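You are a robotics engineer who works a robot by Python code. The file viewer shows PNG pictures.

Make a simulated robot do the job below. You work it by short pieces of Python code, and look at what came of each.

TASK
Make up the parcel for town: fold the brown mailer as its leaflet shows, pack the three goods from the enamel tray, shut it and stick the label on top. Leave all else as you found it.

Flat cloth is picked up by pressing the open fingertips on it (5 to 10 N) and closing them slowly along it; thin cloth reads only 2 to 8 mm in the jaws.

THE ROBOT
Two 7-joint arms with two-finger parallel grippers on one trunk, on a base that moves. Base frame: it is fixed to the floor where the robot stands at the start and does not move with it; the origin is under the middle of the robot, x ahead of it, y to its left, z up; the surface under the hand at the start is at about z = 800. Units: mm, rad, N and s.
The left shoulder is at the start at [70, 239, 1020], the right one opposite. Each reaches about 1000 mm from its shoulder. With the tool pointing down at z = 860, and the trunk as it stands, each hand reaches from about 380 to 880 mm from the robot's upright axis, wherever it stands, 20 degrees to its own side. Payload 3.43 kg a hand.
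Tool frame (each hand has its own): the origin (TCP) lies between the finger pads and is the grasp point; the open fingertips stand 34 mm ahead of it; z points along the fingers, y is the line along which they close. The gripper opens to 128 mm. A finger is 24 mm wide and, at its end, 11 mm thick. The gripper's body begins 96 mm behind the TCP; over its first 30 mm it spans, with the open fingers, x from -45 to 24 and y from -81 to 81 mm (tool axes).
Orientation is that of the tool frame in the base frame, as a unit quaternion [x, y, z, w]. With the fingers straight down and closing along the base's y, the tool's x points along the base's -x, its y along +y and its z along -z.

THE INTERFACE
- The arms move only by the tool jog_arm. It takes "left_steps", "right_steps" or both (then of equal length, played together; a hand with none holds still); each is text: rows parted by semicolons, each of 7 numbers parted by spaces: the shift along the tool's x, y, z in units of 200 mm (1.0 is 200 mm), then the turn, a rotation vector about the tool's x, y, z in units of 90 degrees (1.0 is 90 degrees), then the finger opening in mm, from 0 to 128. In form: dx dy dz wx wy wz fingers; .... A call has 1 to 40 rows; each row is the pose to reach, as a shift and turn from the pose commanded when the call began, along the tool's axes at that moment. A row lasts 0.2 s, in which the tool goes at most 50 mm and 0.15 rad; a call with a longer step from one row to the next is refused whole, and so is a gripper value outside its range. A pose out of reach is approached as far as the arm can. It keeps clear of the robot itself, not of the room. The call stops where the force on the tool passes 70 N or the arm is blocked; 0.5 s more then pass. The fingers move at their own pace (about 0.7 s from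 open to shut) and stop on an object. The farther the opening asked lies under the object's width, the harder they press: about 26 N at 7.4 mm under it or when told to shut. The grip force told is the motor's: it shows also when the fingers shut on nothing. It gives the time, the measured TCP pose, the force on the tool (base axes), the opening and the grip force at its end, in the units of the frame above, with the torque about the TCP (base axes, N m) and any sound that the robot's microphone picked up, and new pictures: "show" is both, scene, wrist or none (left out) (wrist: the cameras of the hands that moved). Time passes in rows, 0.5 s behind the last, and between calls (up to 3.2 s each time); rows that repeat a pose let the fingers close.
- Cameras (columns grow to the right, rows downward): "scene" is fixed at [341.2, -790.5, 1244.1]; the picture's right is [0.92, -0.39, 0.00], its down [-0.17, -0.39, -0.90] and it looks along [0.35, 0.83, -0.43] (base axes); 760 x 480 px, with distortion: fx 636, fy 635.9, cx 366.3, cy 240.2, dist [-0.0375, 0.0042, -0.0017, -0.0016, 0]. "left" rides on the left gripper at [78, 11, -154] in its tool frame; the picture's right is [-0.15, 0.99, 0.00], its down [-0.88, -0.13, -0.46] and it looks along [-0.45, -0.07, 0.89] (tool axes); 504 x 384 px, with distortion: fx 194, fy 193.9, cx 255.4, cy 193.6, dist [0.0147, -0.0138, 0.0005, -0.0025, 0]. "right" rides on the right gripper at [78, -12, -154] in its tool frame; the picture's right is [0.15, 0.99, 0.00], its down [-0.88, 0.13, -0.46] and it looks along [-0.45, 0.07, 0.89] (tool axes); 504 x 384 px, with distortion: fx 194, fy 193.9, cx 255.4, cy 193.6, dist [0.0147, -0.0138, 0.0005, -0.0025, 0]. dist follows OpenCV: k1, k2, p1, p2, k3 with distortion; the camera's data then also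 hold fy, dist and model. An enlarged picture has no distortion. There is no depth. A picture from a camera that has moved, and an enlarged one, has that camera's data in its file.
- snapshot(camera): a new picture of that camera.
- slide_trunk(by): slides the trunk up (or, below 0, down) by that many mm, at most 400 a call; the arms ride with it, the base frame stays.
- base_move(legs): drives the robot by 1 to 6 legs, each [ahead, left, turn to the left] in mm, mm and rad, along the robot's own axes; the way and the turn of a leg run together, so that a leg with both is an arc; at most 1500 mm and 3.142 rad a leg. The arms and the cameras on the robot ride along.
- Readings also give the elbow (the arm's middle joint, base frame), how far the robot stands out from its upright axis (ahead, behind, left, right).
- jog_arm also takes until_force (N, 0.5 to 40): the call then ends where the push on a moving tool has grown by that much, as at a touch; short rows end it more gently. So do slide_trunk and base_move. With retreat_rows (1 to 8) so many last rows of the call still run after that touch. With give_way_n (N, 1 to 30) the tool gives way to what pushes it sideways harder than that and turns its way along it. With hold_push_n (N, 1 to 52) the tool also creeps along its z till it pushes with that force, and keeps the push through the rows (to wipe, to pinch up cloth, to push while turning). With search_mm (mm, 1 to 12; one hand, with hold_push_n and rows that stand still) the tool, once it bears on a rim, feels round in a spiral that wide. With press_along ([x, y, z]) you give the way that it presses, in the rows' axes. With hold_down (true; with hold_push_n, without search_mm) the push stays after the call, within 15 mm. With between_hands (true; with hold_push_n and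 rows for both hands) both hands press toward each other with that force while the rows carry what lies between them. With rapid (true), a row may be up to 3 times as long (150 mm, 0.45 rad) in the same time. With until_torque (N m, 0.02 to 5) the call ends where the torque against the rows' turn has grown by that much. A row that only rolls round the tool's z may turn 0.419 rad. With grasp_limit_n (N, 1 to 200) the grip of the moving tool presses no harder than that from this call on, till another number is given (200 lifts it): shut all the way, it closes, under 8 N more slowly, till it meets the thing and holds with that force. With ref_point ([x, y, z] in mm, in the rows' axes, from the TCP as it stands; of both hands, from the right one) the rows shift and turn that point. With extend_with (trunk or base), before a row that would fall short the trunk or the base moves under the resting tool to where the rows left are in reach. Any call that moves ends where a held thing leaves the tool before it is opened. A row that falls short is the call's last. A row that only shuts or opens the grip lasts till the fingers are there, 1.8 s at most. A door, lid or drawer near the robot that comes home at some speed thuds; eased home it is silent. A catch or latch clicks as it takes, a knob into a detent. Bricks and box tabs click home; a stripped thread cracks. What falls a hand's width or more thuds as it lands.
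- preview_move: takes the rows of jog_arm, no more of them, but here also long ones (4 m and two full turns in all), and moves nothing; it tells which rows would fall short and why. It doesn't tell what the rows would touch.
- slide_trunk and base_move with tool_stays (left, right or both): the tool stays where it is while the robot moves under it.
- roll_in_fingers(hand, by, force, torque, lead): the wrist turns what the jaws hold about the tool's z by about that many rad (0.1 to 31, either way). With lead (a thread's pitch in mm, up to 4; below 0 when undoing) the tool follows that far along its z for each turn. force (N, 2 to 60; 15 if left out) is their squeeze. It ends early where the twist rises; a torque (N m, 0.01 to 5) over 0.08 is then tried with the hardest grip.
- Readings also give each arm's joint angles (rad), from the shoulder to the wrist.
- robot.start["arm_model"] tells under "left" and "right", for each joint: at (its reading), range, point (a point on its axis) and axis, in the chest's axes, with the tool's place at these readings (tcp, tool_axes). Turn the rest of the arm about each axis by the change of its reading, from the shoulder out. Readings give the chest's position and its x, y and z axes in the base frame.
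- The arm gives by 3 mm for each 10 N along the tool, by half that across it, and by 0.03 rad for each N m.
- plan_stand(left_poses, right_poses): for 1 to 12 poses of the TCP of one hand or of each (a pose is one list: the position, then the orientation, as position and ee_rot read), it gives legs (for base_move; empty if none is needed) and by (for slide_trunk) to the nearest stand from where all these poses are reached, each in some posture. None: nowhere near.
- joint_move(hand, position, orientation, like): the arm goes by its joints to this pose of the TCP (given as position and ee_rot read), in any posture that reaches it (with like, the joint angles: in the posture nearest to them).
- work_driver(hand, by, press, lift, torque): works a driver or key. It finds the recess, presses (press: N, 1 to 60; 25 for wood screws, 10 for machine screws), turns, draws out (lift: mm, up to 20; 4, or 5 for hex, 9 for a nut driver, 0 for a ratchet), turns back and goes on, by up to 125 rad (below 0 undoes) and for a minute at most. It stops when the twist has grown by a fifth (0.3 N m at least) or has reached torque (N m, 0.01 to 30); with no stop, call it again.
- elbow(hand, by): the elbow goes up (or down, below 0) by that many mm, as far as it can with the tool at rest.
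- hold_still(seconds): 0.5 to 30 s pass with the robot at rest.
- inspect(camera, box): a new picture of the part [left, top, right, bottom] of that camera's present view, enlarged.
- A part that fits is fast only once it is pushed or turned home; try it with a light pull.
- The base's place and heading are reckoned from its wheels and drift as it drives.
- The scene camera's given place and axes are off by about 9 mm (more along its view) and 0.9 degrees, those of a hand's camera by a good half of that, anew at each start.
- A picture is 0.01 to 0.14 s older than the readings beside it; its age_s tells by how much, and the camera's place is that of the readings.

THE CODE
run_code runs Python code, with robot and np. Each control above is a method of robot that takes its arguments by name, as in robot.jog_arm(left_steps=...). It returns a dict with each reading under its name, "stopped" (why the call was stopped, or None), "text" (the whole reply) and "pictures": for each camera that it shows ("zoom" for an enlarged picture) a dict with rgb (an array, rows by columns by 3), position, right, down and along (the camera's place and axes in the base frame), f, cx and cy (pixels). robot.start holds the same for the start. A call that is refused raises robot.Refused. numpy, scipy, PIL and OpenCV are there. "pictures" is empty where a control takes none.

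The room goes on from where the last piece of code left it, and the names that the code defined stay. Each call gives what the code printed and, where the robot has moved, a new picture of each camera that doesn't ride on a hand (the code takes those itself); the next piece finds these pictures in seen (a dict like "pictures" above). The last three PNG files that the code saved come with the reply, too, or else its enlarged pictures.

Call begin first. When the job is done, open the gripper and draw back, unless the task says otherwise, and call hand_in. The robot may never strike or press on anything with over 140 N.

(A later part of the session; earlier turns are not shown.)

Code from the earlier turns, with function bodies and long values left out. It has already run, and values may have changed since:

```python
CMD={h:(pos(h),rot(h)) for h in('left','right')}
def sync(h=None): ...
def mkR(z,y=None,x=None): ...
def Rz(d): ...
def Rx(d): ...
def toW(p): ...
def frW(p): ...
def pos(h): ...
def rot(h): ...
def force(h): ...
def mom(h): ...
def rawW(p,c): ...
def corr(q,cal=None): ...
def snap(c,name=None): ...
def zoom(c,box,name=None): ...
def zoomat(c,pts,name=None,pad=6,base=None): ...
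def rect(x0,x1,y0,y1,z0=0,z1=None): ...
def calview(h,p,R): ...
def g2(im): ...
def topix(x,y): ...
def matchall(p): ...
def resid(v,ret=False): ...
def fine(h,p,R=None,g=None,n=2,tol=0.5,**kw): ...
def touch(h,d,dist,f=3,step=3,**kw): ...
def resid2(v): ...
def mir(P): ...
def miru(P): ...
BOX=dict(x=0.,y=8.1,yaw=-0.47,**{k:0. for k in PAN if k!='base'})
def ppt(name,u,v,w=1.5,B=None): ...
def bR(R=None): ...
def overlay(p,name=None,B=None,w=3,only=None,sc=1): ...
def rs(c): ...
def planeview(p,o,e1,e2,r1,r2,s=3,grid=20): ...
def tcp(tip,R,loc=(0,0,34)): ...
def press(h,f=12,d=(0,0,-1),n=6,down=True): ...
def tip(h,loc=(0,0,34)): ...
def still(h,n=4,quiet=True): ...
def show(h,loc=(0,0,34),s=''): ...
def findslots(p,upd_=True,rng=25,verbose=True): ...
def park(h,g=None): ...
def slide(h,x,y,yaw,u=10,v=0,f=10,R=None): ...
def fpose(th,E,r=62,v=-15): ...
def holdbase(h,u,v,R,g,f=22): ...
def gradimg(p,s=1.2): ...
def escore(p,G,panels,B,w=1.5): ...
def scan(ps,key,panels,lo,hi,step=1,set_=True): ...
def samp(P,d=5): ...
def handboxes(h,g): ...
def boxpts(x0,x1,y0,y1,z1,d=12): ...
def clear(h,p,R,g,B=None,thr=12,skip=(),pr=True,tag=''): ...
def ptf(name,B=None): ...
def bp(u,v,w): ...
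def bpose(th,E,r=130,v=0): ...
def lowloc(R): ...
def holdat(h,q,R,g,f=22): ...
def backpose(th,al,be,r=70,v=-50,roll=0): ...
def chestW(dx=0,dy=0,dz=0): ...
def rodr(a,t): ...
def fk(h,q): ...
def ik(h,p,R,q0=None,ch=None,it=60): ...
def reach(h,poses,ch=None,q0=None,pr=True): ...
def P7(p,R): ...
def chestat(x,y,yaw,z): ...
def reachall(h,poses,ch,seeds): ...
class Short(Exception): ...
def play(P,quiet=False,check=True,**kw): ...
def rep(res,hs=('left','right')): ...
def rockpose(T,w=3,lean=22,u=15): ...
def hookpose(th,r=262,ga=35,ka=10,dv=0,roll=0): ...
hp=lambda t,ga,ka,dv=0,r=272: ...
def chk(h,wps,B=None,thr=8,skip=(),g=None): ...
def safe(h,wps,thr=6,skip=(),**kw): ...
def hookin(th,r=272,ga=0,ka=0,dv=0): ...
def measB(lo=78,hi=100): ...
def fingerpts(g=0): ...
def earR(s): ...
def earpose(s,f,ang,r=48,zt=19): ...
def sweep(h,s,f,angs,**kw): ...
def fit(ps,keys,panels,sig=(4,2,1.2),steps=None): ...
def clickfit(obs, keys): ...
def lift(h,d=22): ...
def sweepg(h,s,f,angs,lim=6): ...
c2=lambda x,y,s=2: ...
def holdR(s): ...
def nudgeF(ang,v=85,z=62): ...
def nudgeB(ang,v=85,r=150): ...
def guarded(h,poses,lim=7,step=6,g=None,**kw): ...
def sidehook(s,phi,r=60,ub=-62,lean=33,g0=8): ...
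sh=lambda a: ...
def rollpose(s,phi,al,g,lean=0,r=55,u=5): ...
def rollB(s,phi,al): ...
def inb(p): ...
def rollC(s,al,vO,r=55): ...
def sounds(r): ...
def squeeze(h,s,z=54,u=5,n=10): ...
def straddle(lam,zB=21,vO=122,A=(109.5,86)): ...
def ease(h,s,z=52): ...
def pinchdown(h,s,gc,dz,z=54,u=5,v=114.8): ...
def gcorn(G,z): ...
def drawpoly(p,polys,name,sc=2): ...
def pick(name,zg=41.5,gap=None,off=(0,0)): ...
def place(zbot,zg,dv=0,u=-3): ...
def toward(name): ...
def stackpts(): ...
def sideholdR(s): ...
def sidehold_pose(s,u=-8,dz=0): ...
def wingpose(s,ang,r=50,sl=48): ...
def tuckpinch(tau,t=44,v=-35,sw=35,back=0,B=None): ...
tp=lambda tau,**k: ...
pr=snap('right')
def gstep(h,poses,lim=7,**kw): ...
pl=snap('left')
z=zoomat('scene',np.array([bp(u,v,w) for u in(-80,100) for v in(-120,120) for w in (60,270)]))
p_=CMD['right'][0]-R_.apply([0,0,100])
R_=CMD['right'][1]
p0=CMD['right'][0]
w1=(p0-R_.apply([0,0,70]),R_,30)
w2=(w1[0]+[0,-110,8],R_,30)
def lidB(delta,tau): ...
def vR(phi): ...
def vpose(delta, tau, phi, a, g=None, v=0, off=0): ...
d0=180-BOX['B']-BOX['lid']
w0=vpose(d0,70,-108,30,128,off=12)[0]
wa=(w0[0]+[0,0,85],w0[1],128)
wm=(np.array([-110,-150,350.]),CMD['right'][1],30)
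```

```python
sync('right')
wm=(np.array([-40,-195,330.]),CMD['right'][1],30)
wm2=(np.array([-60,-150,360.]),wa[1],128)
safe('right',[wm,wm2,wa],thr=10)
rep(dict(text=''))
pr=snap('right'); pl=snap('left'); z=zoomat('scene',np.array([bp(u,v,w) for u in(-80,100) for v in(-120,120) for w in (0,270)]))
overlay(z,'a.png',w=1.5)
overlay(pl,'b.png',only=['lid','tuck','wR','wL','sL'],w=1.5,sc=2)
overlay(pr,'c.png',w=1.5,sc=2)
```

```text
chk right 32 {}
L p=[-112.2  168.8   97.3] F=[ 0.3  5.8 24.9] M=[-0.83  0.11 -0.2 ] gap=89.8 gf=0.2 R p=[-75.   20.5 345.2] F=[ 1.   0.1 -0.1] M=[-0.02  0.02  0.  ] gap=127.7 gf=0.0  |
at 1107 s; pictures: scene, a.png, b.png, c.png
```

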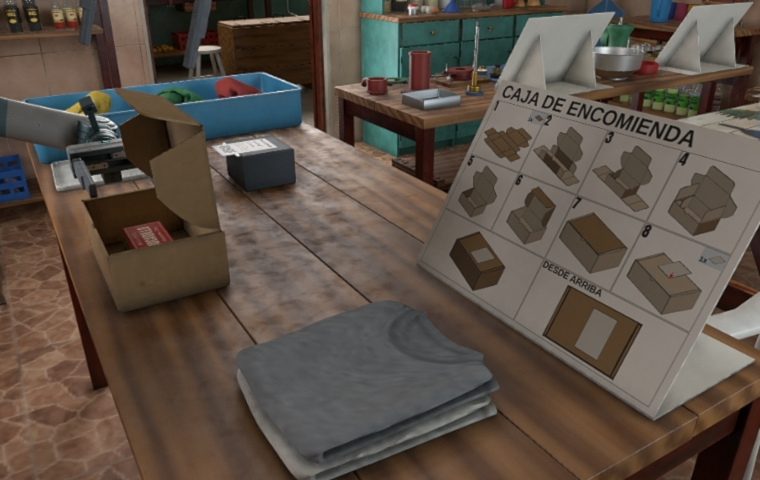

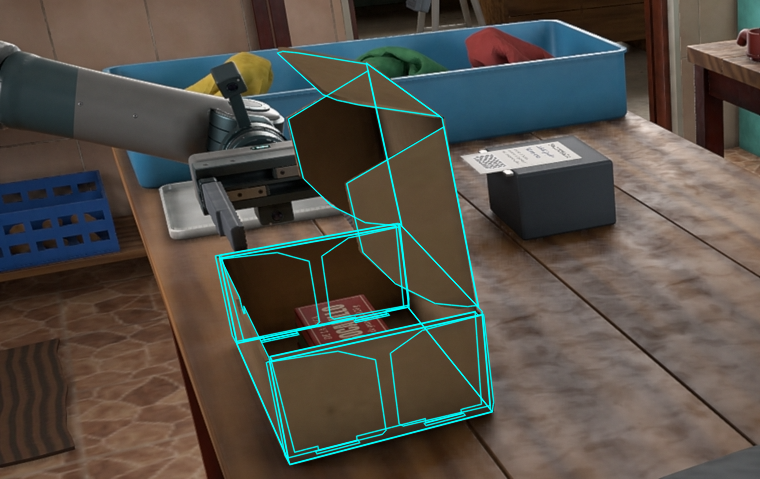

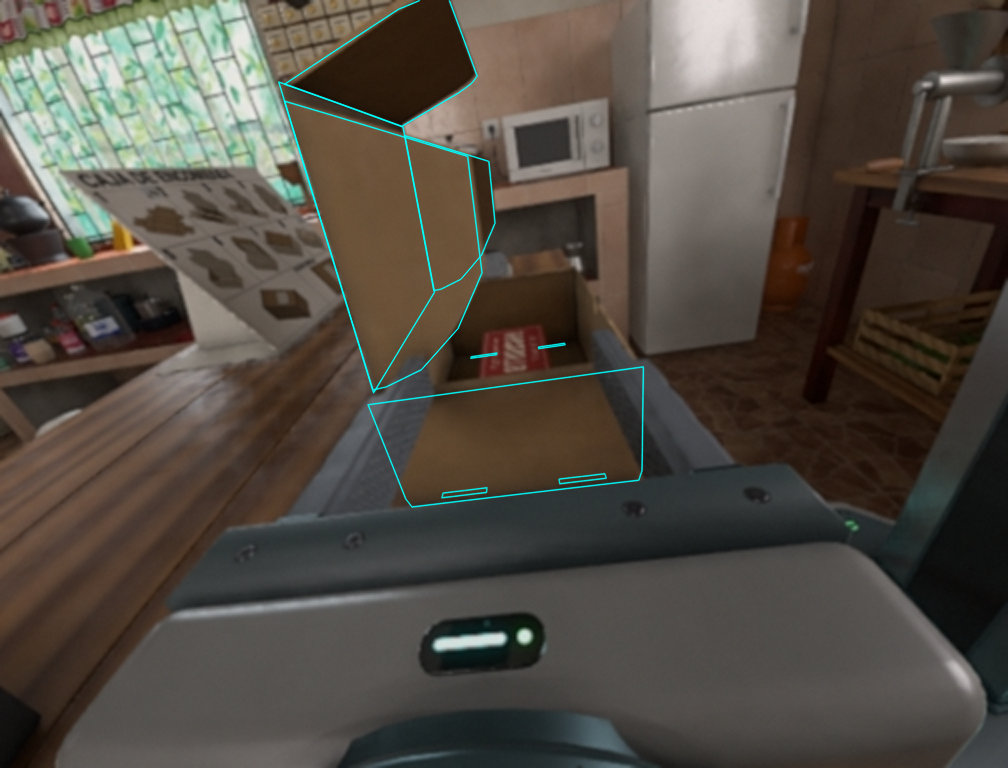

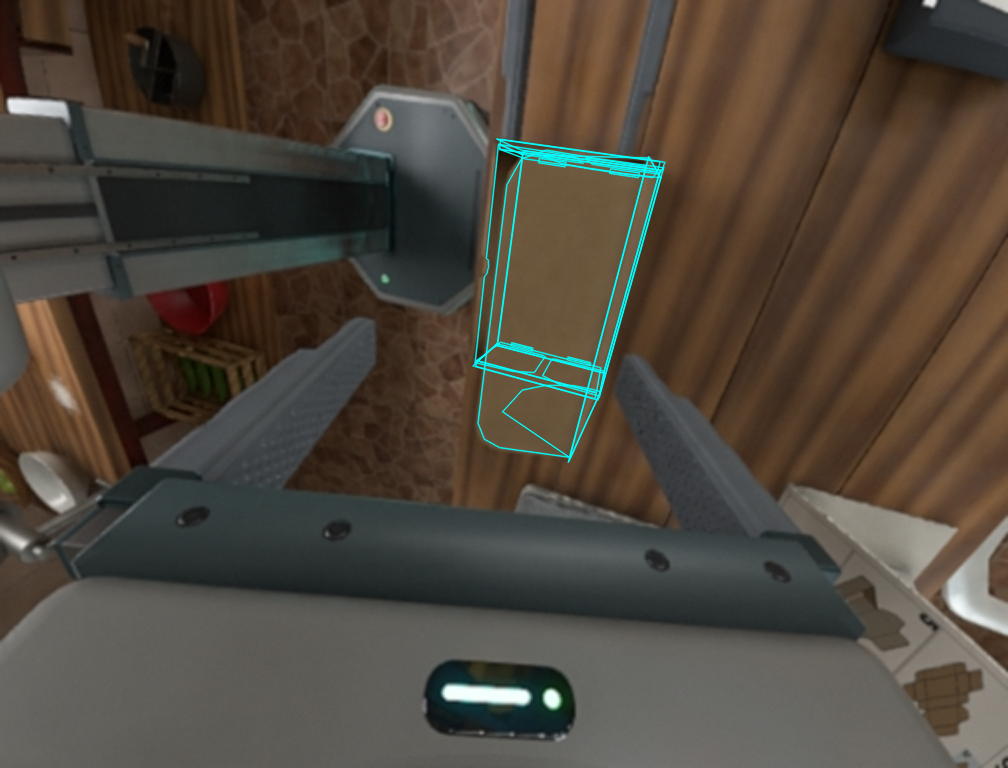

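```python
safe('right',[w0],thr=5,step=25)
seq=[(d0,70,-108,30,128),(78,70,-106,30,128),(70,70,-105,30,128),(63,70,-103,31,128),(56,70,-100,32,128)]
ok=gstep('right',[vpose(*k)[0] for k in seq],lim=5)
BOX['lid']=lidB(56,70)['lid']
def views(only=None):
    global pr,pl,z
    pr=snap('right'); pl=snap('left'); z=zoomat('scene',np.array([bp(u,v,w) for u in(-100,100) for v in(-120,120) for w in (0,230)]))
    only=only or ['lid','tuck','wR','wL','sR','sL','F']
    overlay(z,'a.png',w=1.5,only=only)
    overlay(pl,'b.png',only=only,w=1.5,sc=2)
    overlay(pr,'c.png',w=1.5,sc=2,only=only)
views()
rep(dict(text=''))
```

```text
chk right 5 {}
[0.7, -0.1, -0.3] [0.8, -0.1, -0.2] [2.5, 0.3, 0.0] [1.8, 0.3, 0.7] [3.1, -0.1, 0.3] 
L p=[-112.3  168.7   97.2] F=[ 0.4  3.7 25.3] M=[-0.75  0.1  -0.18] gap=89.8 gf=0.0 R p=[-153.    20.1  227. ] F=[ 3.1 -0.1  0.3] M=[ 0.05 -0.15  0.  ] gap=128.3 gf=1.1  |
at 1115 s; pictures: scene, a.png, b.png, c.png
```

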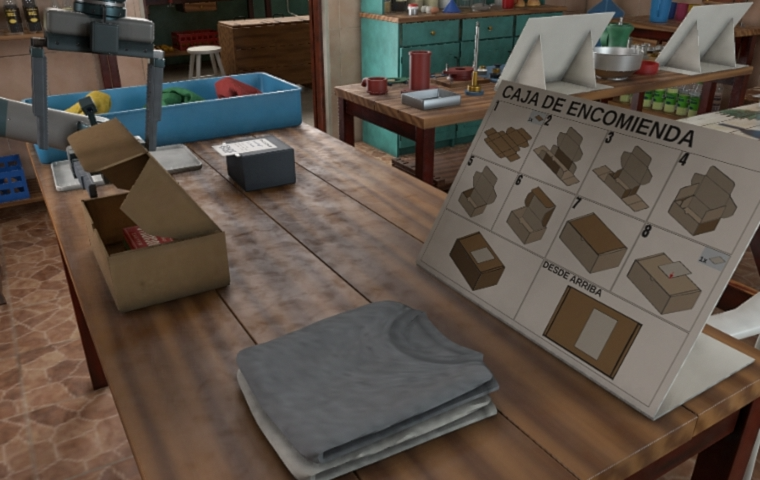

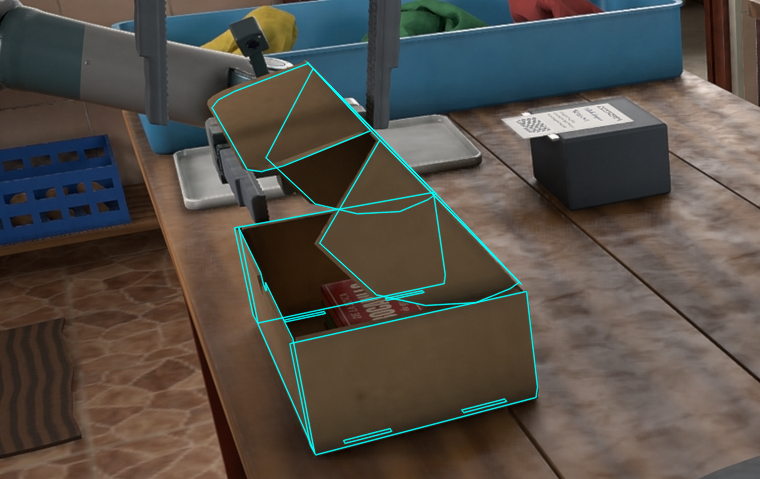

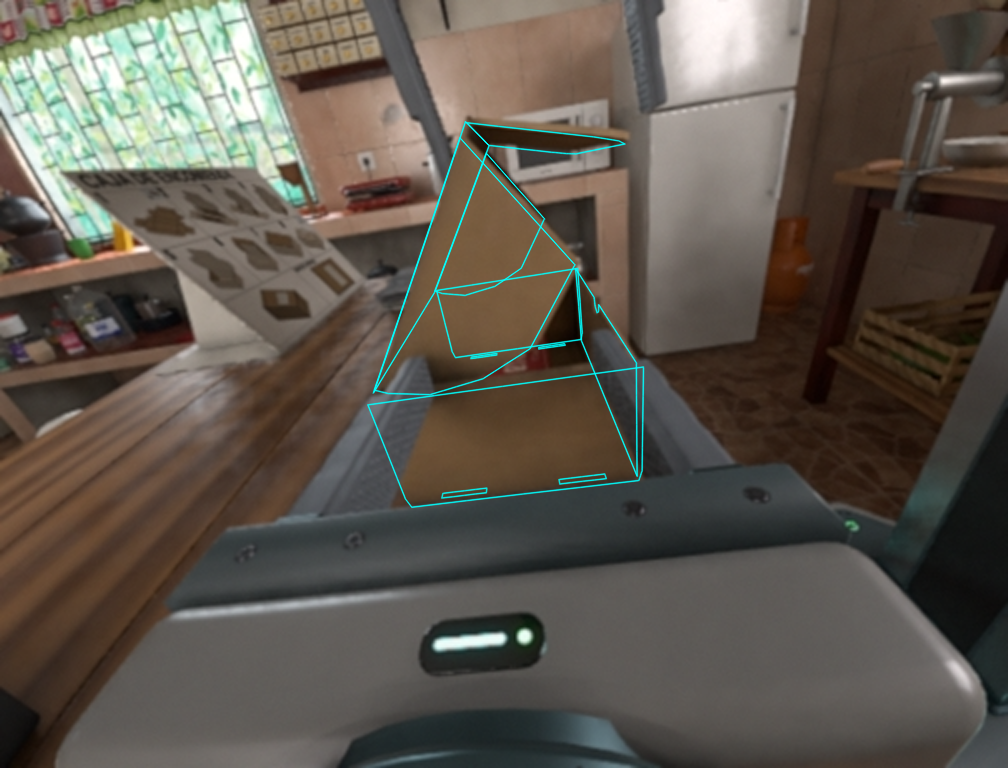

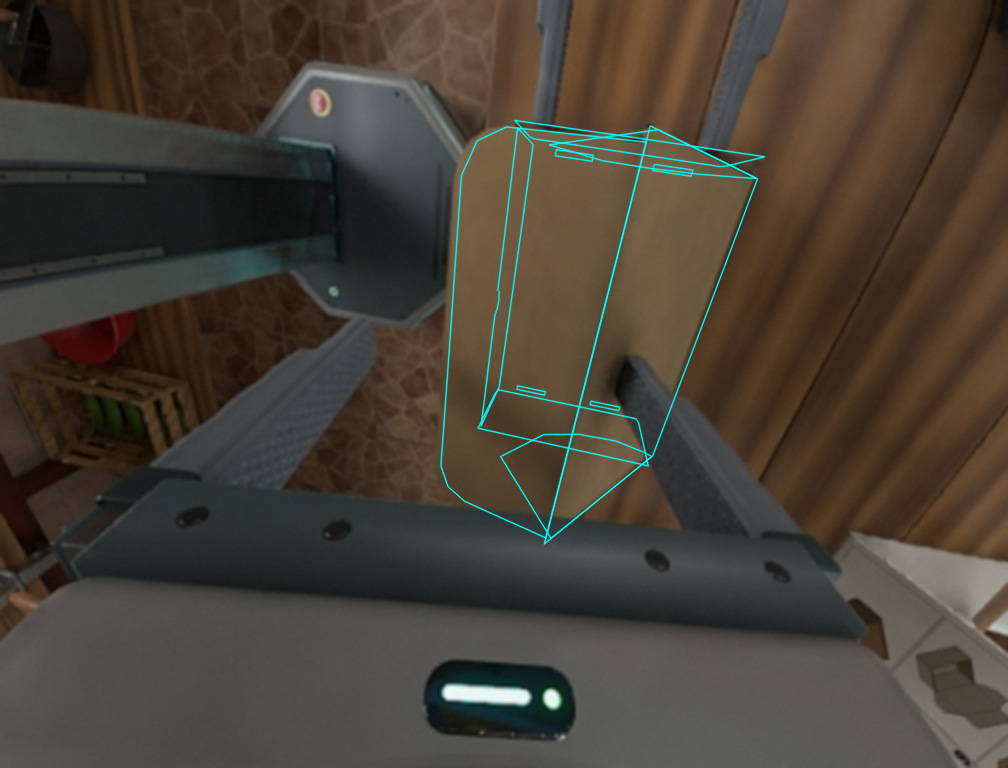

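```python
seq=[(50,67,-101,39,128),(45,67,-101.5,45,128)]
ok=gstep('right',[vpose(*k)[0] for k in seq],lim=5)
if ok:
    seq=[(45,67,-101.5,45,g) for g in (120,112,104,96,88,82,76)]
    ok=gstep('right',[vpose(*k)[0] for k in seq],lim=5)
BOX['lid']=lidB(45,70)['lid']; BOX['tuck']=67
views()
print(vpose(45,67,-101.5,45)[1:])
rep(dict(text=''))
```

```text
[2.0, 0.0, 1.8] [0.4, -1.5, 1.5] 
[2.1, -0.4, 2.5] [0.3, -0.1, 1.7] [0.7, 0.4, 1.2] [0.9, 0.6, 0.3] [1.5, 0.2, 1.6] [1.0, -0.8, 0.5] [1.3, 0.0, 1.0] 
(np.float64(76.70553494198134), np.float64(45.00000000000004))
L p=[-113.6  169.6   98.5] F=[-0.3  3.6 25.2] M=[-0.79  0.09 -0.2 ] gap=89.8 gf=0.1 R p=[-133.5   19.5  200.3] F=[1.3 0.  1. ] M=[-0.02 -0.07  0.01] gap=76.2 gf=0.4  |
at 1123 s; pictures: scene, a.png, b.png, c.png
```

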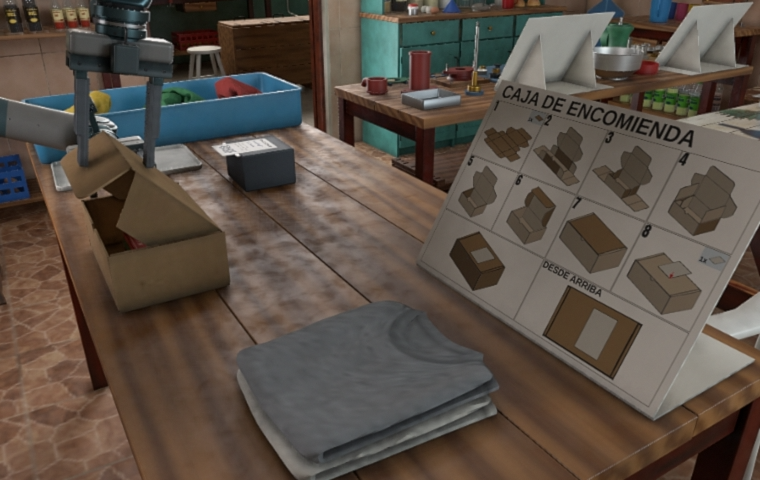

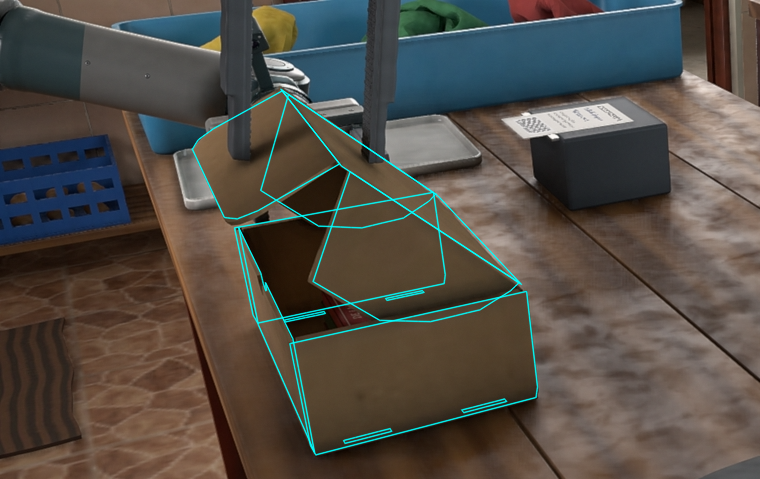

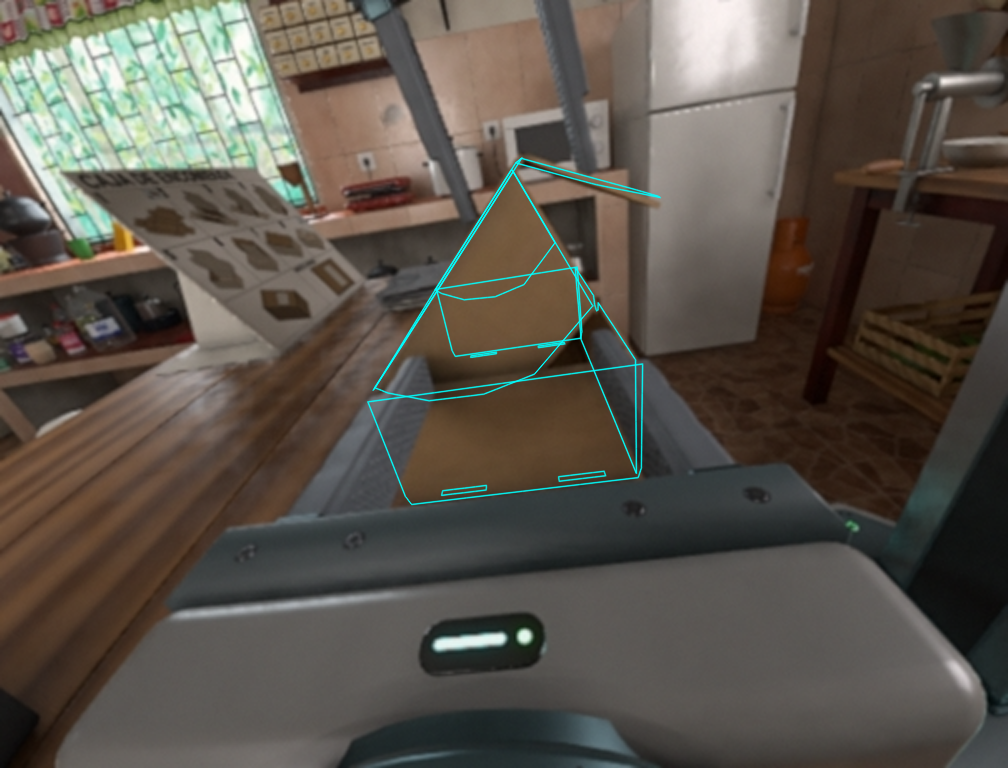

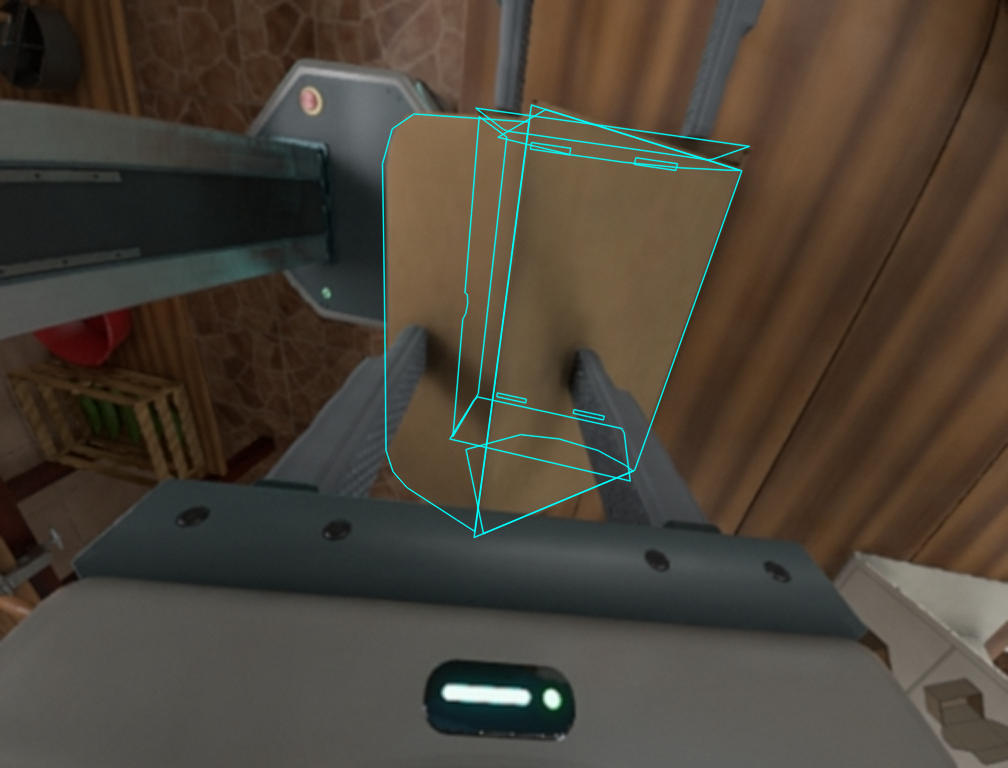

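```python
from scipy.optimize import brentq
def vbis(delta,g,a=45):
    f=lambda ta: vpose(delta,ta,-delta-(180-ta)/2,a)[1]-g
    ta=brentq(f,50,130); return vpose(delta,ta,-delta-(180-ta)/2,a,g)[0],ta
seq=[(44.5,72),(44,68),(43.5,64),(43,60.5),(42,57.3),(41,54)]
W=[vbis(*k) for k in seq]; print([round(w[1],1) for w in W])
ok=gstep('right',[w[0] for w in W],lim=8)
BOX['lid']=lidB(41,70)['lid']; BOX['tuck']=W[-1][1]
views()
Bk=dict(BOX)
scan([z,pl,pr],'lid',['lid','wR','wL'],BOX['lid']-6,BOX['lid']+6,0.5)
scan([z,pl],'tuck',['tuck'],90,118,1)
views()
print(np.round(inb(ppt('tuck',384.5,0,0)),1))
rep(dict(text=''))
```

```text
[77.6, 85.7, 93.2, 99.4, 104.8, 110.1]
[-1.7, 0.7, 1.9] [-1.2, -0.8, 1.5] [-1.9, 0.4, 2.0] [-1.7, 1.2, 1.7] [-3.0, 0.2, 2.4] [-1.1, 0.6, 1.9] 
lid = 50.0 score 0.96 median 0.826
tuck = 110.0 score 1.112 median 0.715
[-62.3  -0.  113.7]
L p=[-113.6  169.5   98.5] F=[-0.1  2.5 25.6] M=[-0.79  0.13 -0.15] gap=89.8 gf=0.1 R p=[-143.    18.8  180.1] F=[-1.1  0.6  1.9] M=[ 0.05 -0.01  0.  ] gap=53.7 gf=3.0  |
at 1130 s; pictures: scene, a.png, b.png, c.png
```

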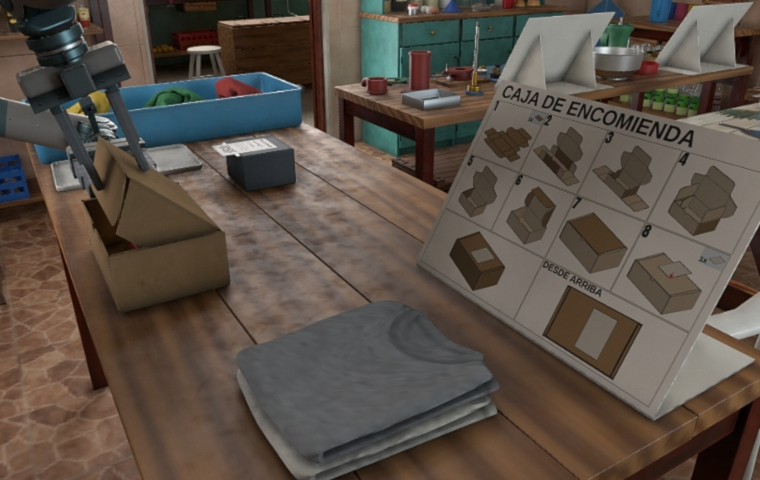

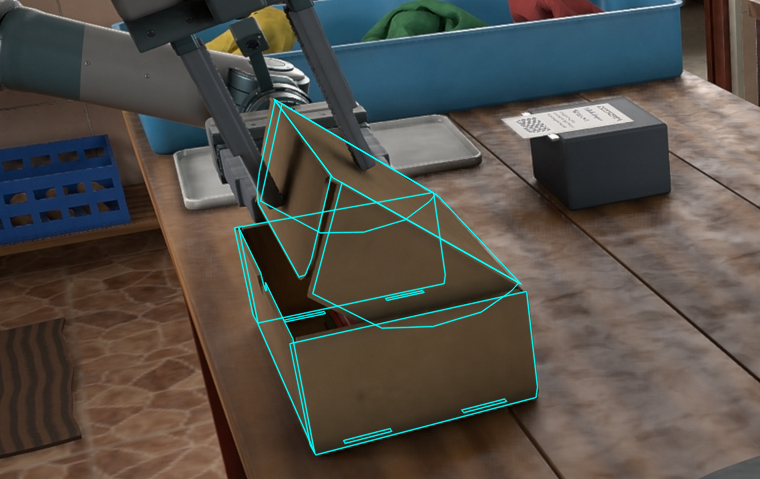

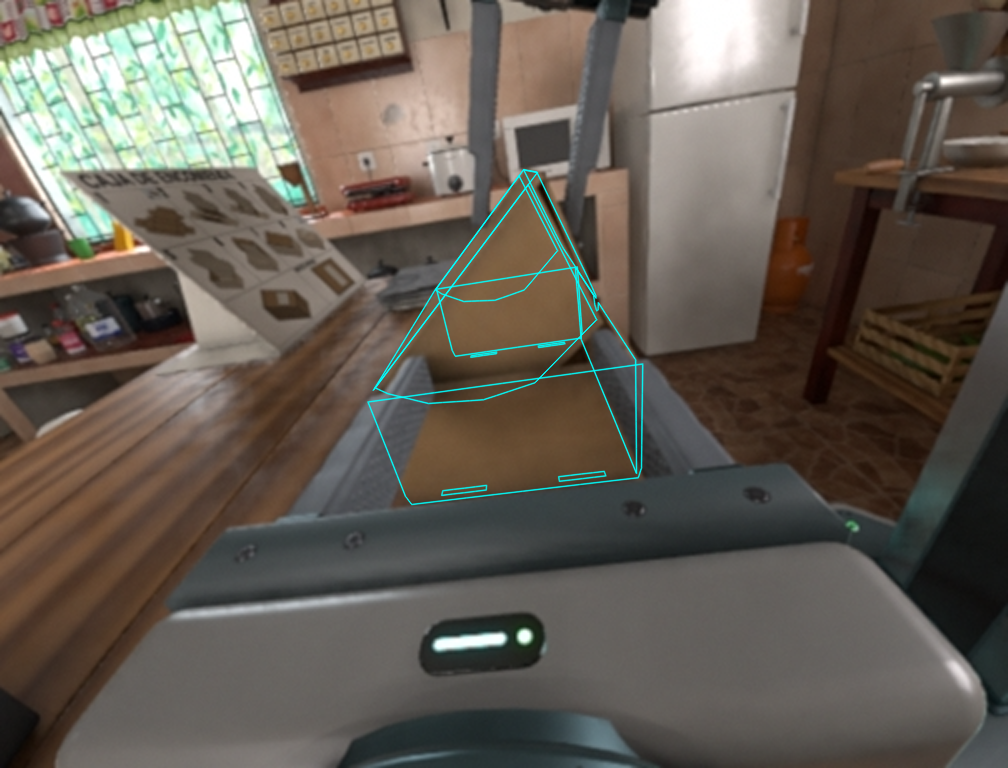

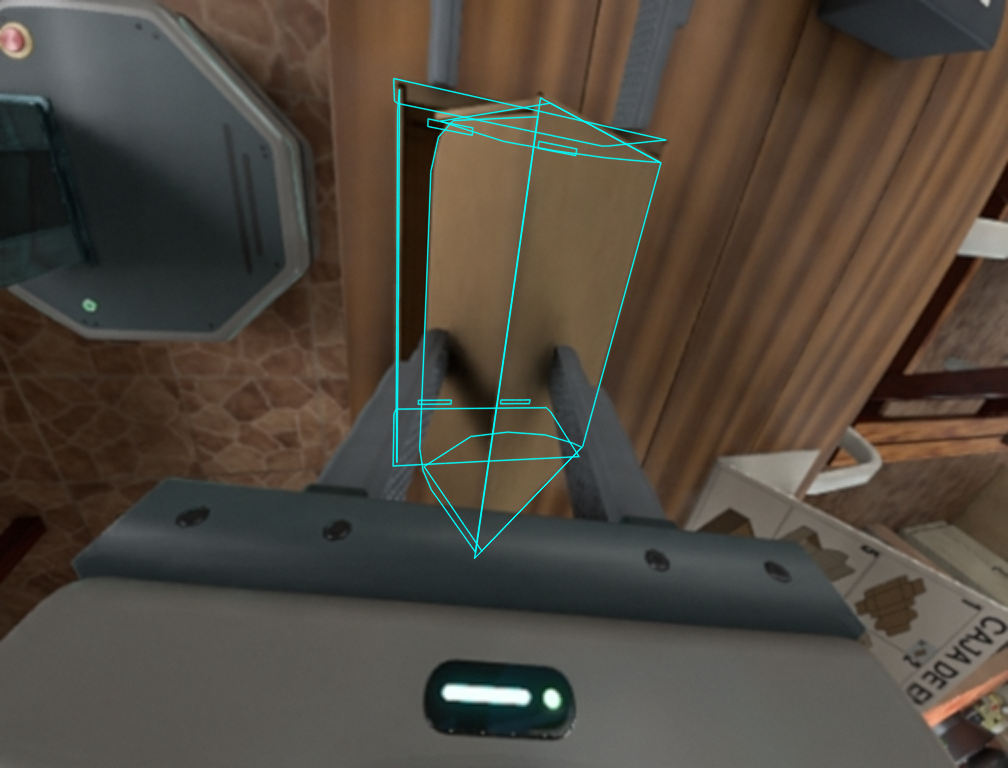

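```python
W=[vbis(d,54) for d in (36,32,29,26,23,21.5)]
for w,d in zip(W[-2:],(23,21.5)): clear('right',*w[0],lidB(d,w[1]),8)
ok=gstep('right',[w[0] for w in W],lim=5)
BOX['lid']=lidB(21.5,70)['lid']; BOX['tuck']=W[-1][1]
views()
print(np.round(inb(ppt('tuck',384.5,0,0)),1))
rep(dict(text=''))
```

```text
{'tip-/F': 6.7, 'tip+/lid': 0.6, 'tip-/tuck': -0.0}
 {'tip-/F': 3.4, 'tip+/lid': 0.6, 'tip-/tuck': -0.0}
[0.6, -0.5, 1.6] [-2.5, -0.3, 2.5] [-0.7, 1.2, 2.2] [-1.9, -0.7, 2.1] [-3.7, -1.5, 2.2] [-0.3, 0.3, 1.7] 
[-63.3  -0.   64. ]
L p=[-113.6  169.5   98.5] F=[ 0.1  2.3 26.2] M=[-0.79  0.1  -0.2 ] gap=89.8 gf=0.0 R p=[-169.2   19.7  137.7] F=[-0.3  0.3  1.7] M=[ 0.01 -0.05  0.03] gap=54.7 gf=2.0  |
at 1137 s; pictures: scene, a.png, b.png, c.png
```

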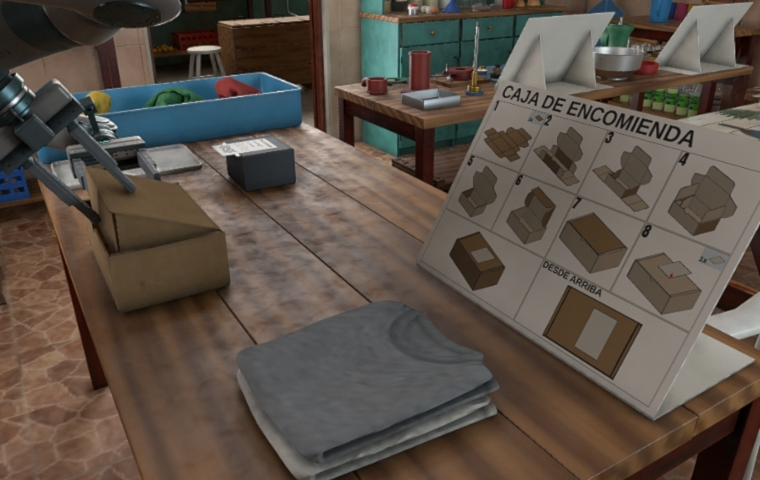

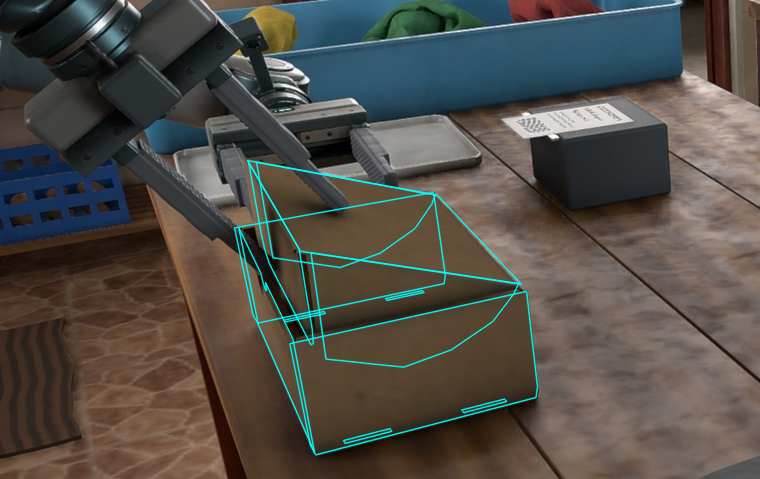

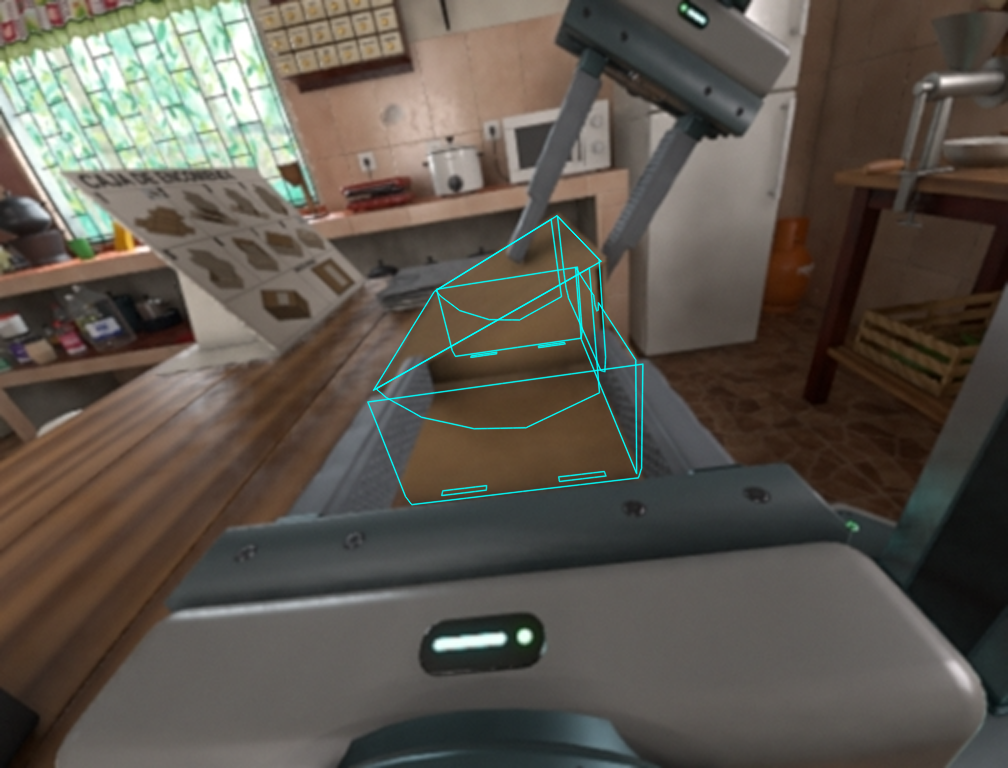

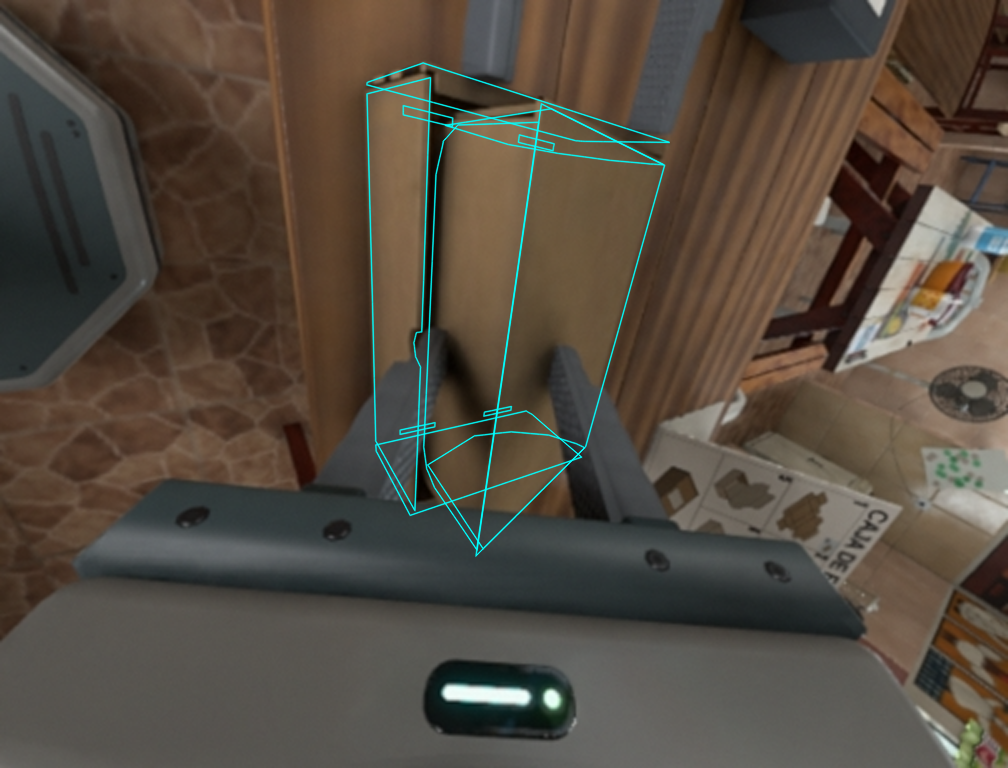

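```python
seq=[(21.5,104,-60,45,60),(21.5,101,-63,45,67),(21.5,101,-67,45,75),(21,101,-71,45,84),(20,100,-75,45,93),(18,99,-78,45,100),(14,97,-80,45,100),(11,95,-82,45,100),(8,94,-84,45,100)]
W=[vpose(*k)[0] for k in seq]
for w,k in zip(W,seq): clear('right',*w,lidB(k[0],k[1]),6,skip=('lid',))
ok=gstep('right',W,lim=6)
BOX['lid']=lidB(8,70)['lid']; BOX['tuck']=94
views(['lid','sR','F'])
rep(dict(text=''))
```

```text
{'tip-/F': 3.7, 'tip-/tuck': 2.2}
 {}
 {}
 {}
 {}
 {}
 {}
 {}
 {}
[-0.2, 0.1, 1.1] [1.7, -0.4, 1.6] [0.3, 0.2, 3.1] [1.3, 0.4, 0.9] [0.7, -1.0, 2.5] [1.3, -0.1, 1.6] [0.4, 0.0, 0.4] [0.9, -1.0, 0.4] [0.3, 0.3, 1.5] 
L p=[-113.6  169.4   98.5] F=[-1.   1.3 25.8] M=[-0.81  0.1  -0.18] gap=89.8 gf=0.1 R p=[-186.2   18.9  130.3] F=[0.3 0.3 1.5] M=[ 0.01 -0.04  0.01] gap=100.9 gf=0.4  |
at 1145 s; pictures: scene, a.png, b.png, c.png
```

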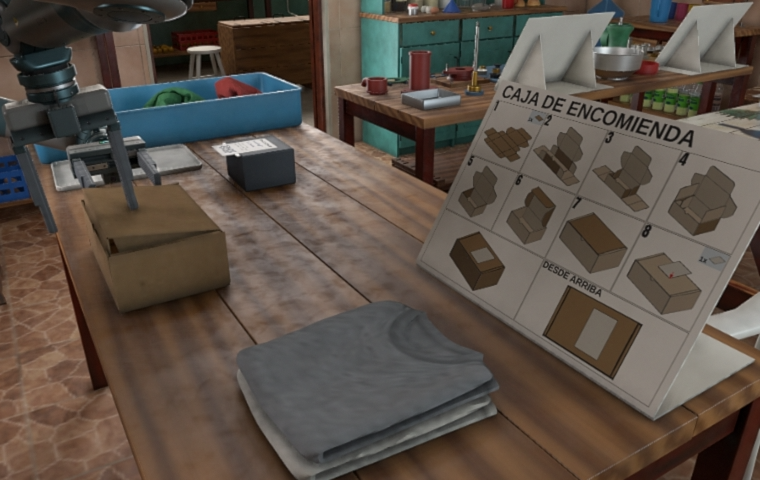

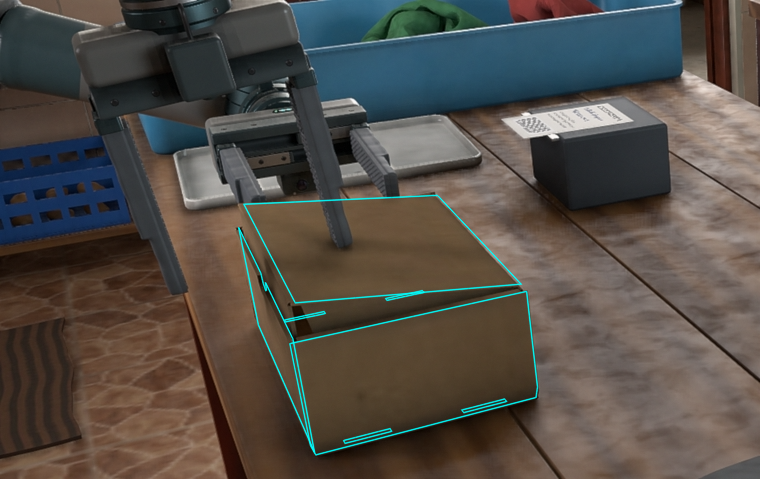

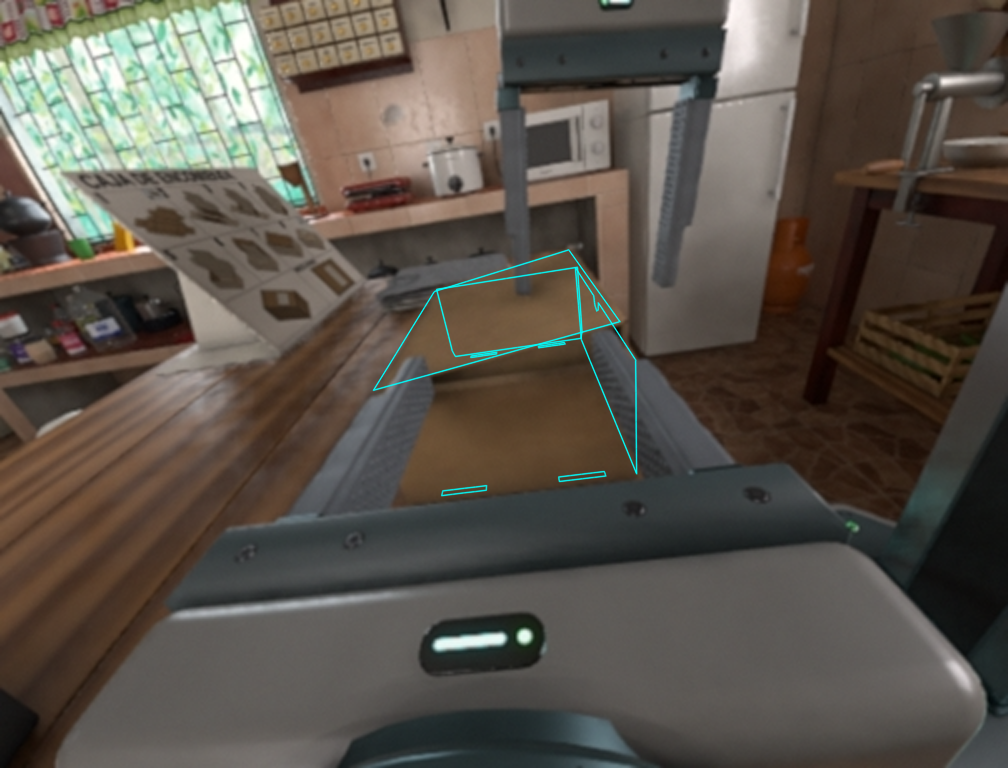

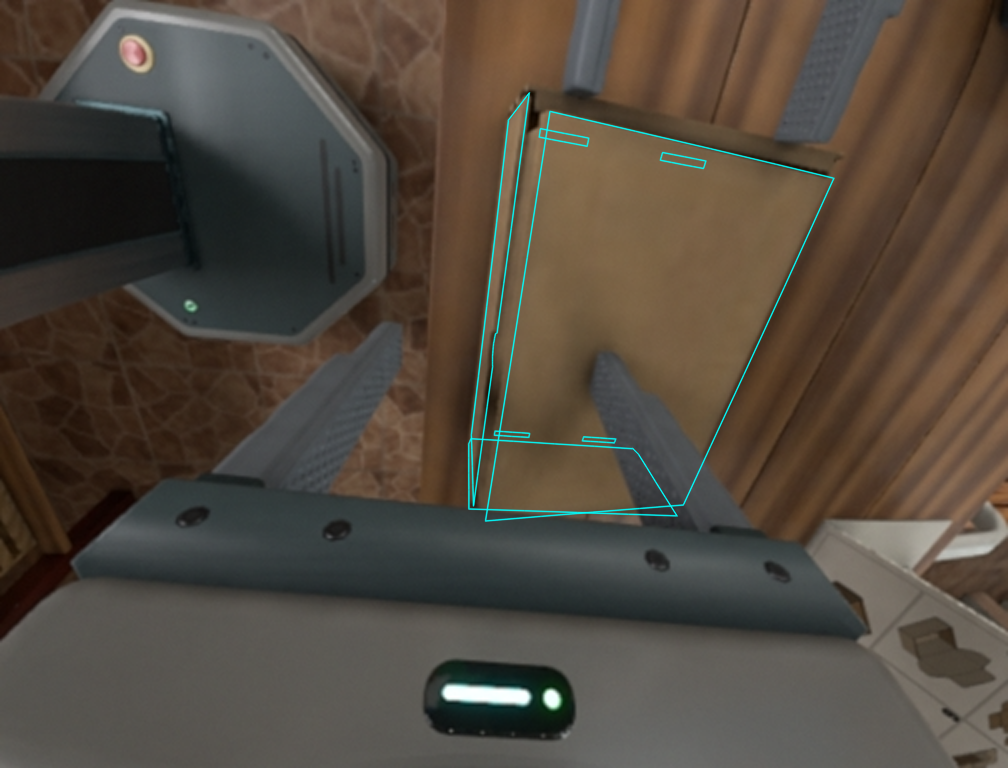

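```python
seq=[(5,92,-85,45,100),(3,91,-85,45,100),(1.5,90,-85,45,100),(0,90,-85,45,100),(-1,90,-85,45,100)]
W=[vpose(*k)[0] for k in seq]
ok=gstep('right',W,lim=8)
still('right',5); print(force('right'), tip('right',(0,50,34)))
BOX['lid']=lidB(0,70)['lid']; BOX['tuck']=90
views(['lid','sR','F'])
rep(dict(text=''))
```

```text
[-0.1, 0.5, 1.4] [0.1, 0.8, 0.5] [0.4, -0.9, 1.9] [-0.4, -0.4, 2.0] [-0.0, 0.4, 2.0] 
[0.114 0.084 1.2  ] [-133.591   19.792   85.753]
L p=[-113.6  169.4   98.5] F=[-1.5  2.2 25.1] M=[-0.8   0.08 -0.16] gap=89.8 gf=0.0 R p=[-186.3   20.2  115.3] F=[0.1 0.1 1.2] M=[ 0.02 -0.05  0.02] gap=100.2 gf=0.0  |
at 1150 s; pictures: scene, a.png, b.png, c.png
```

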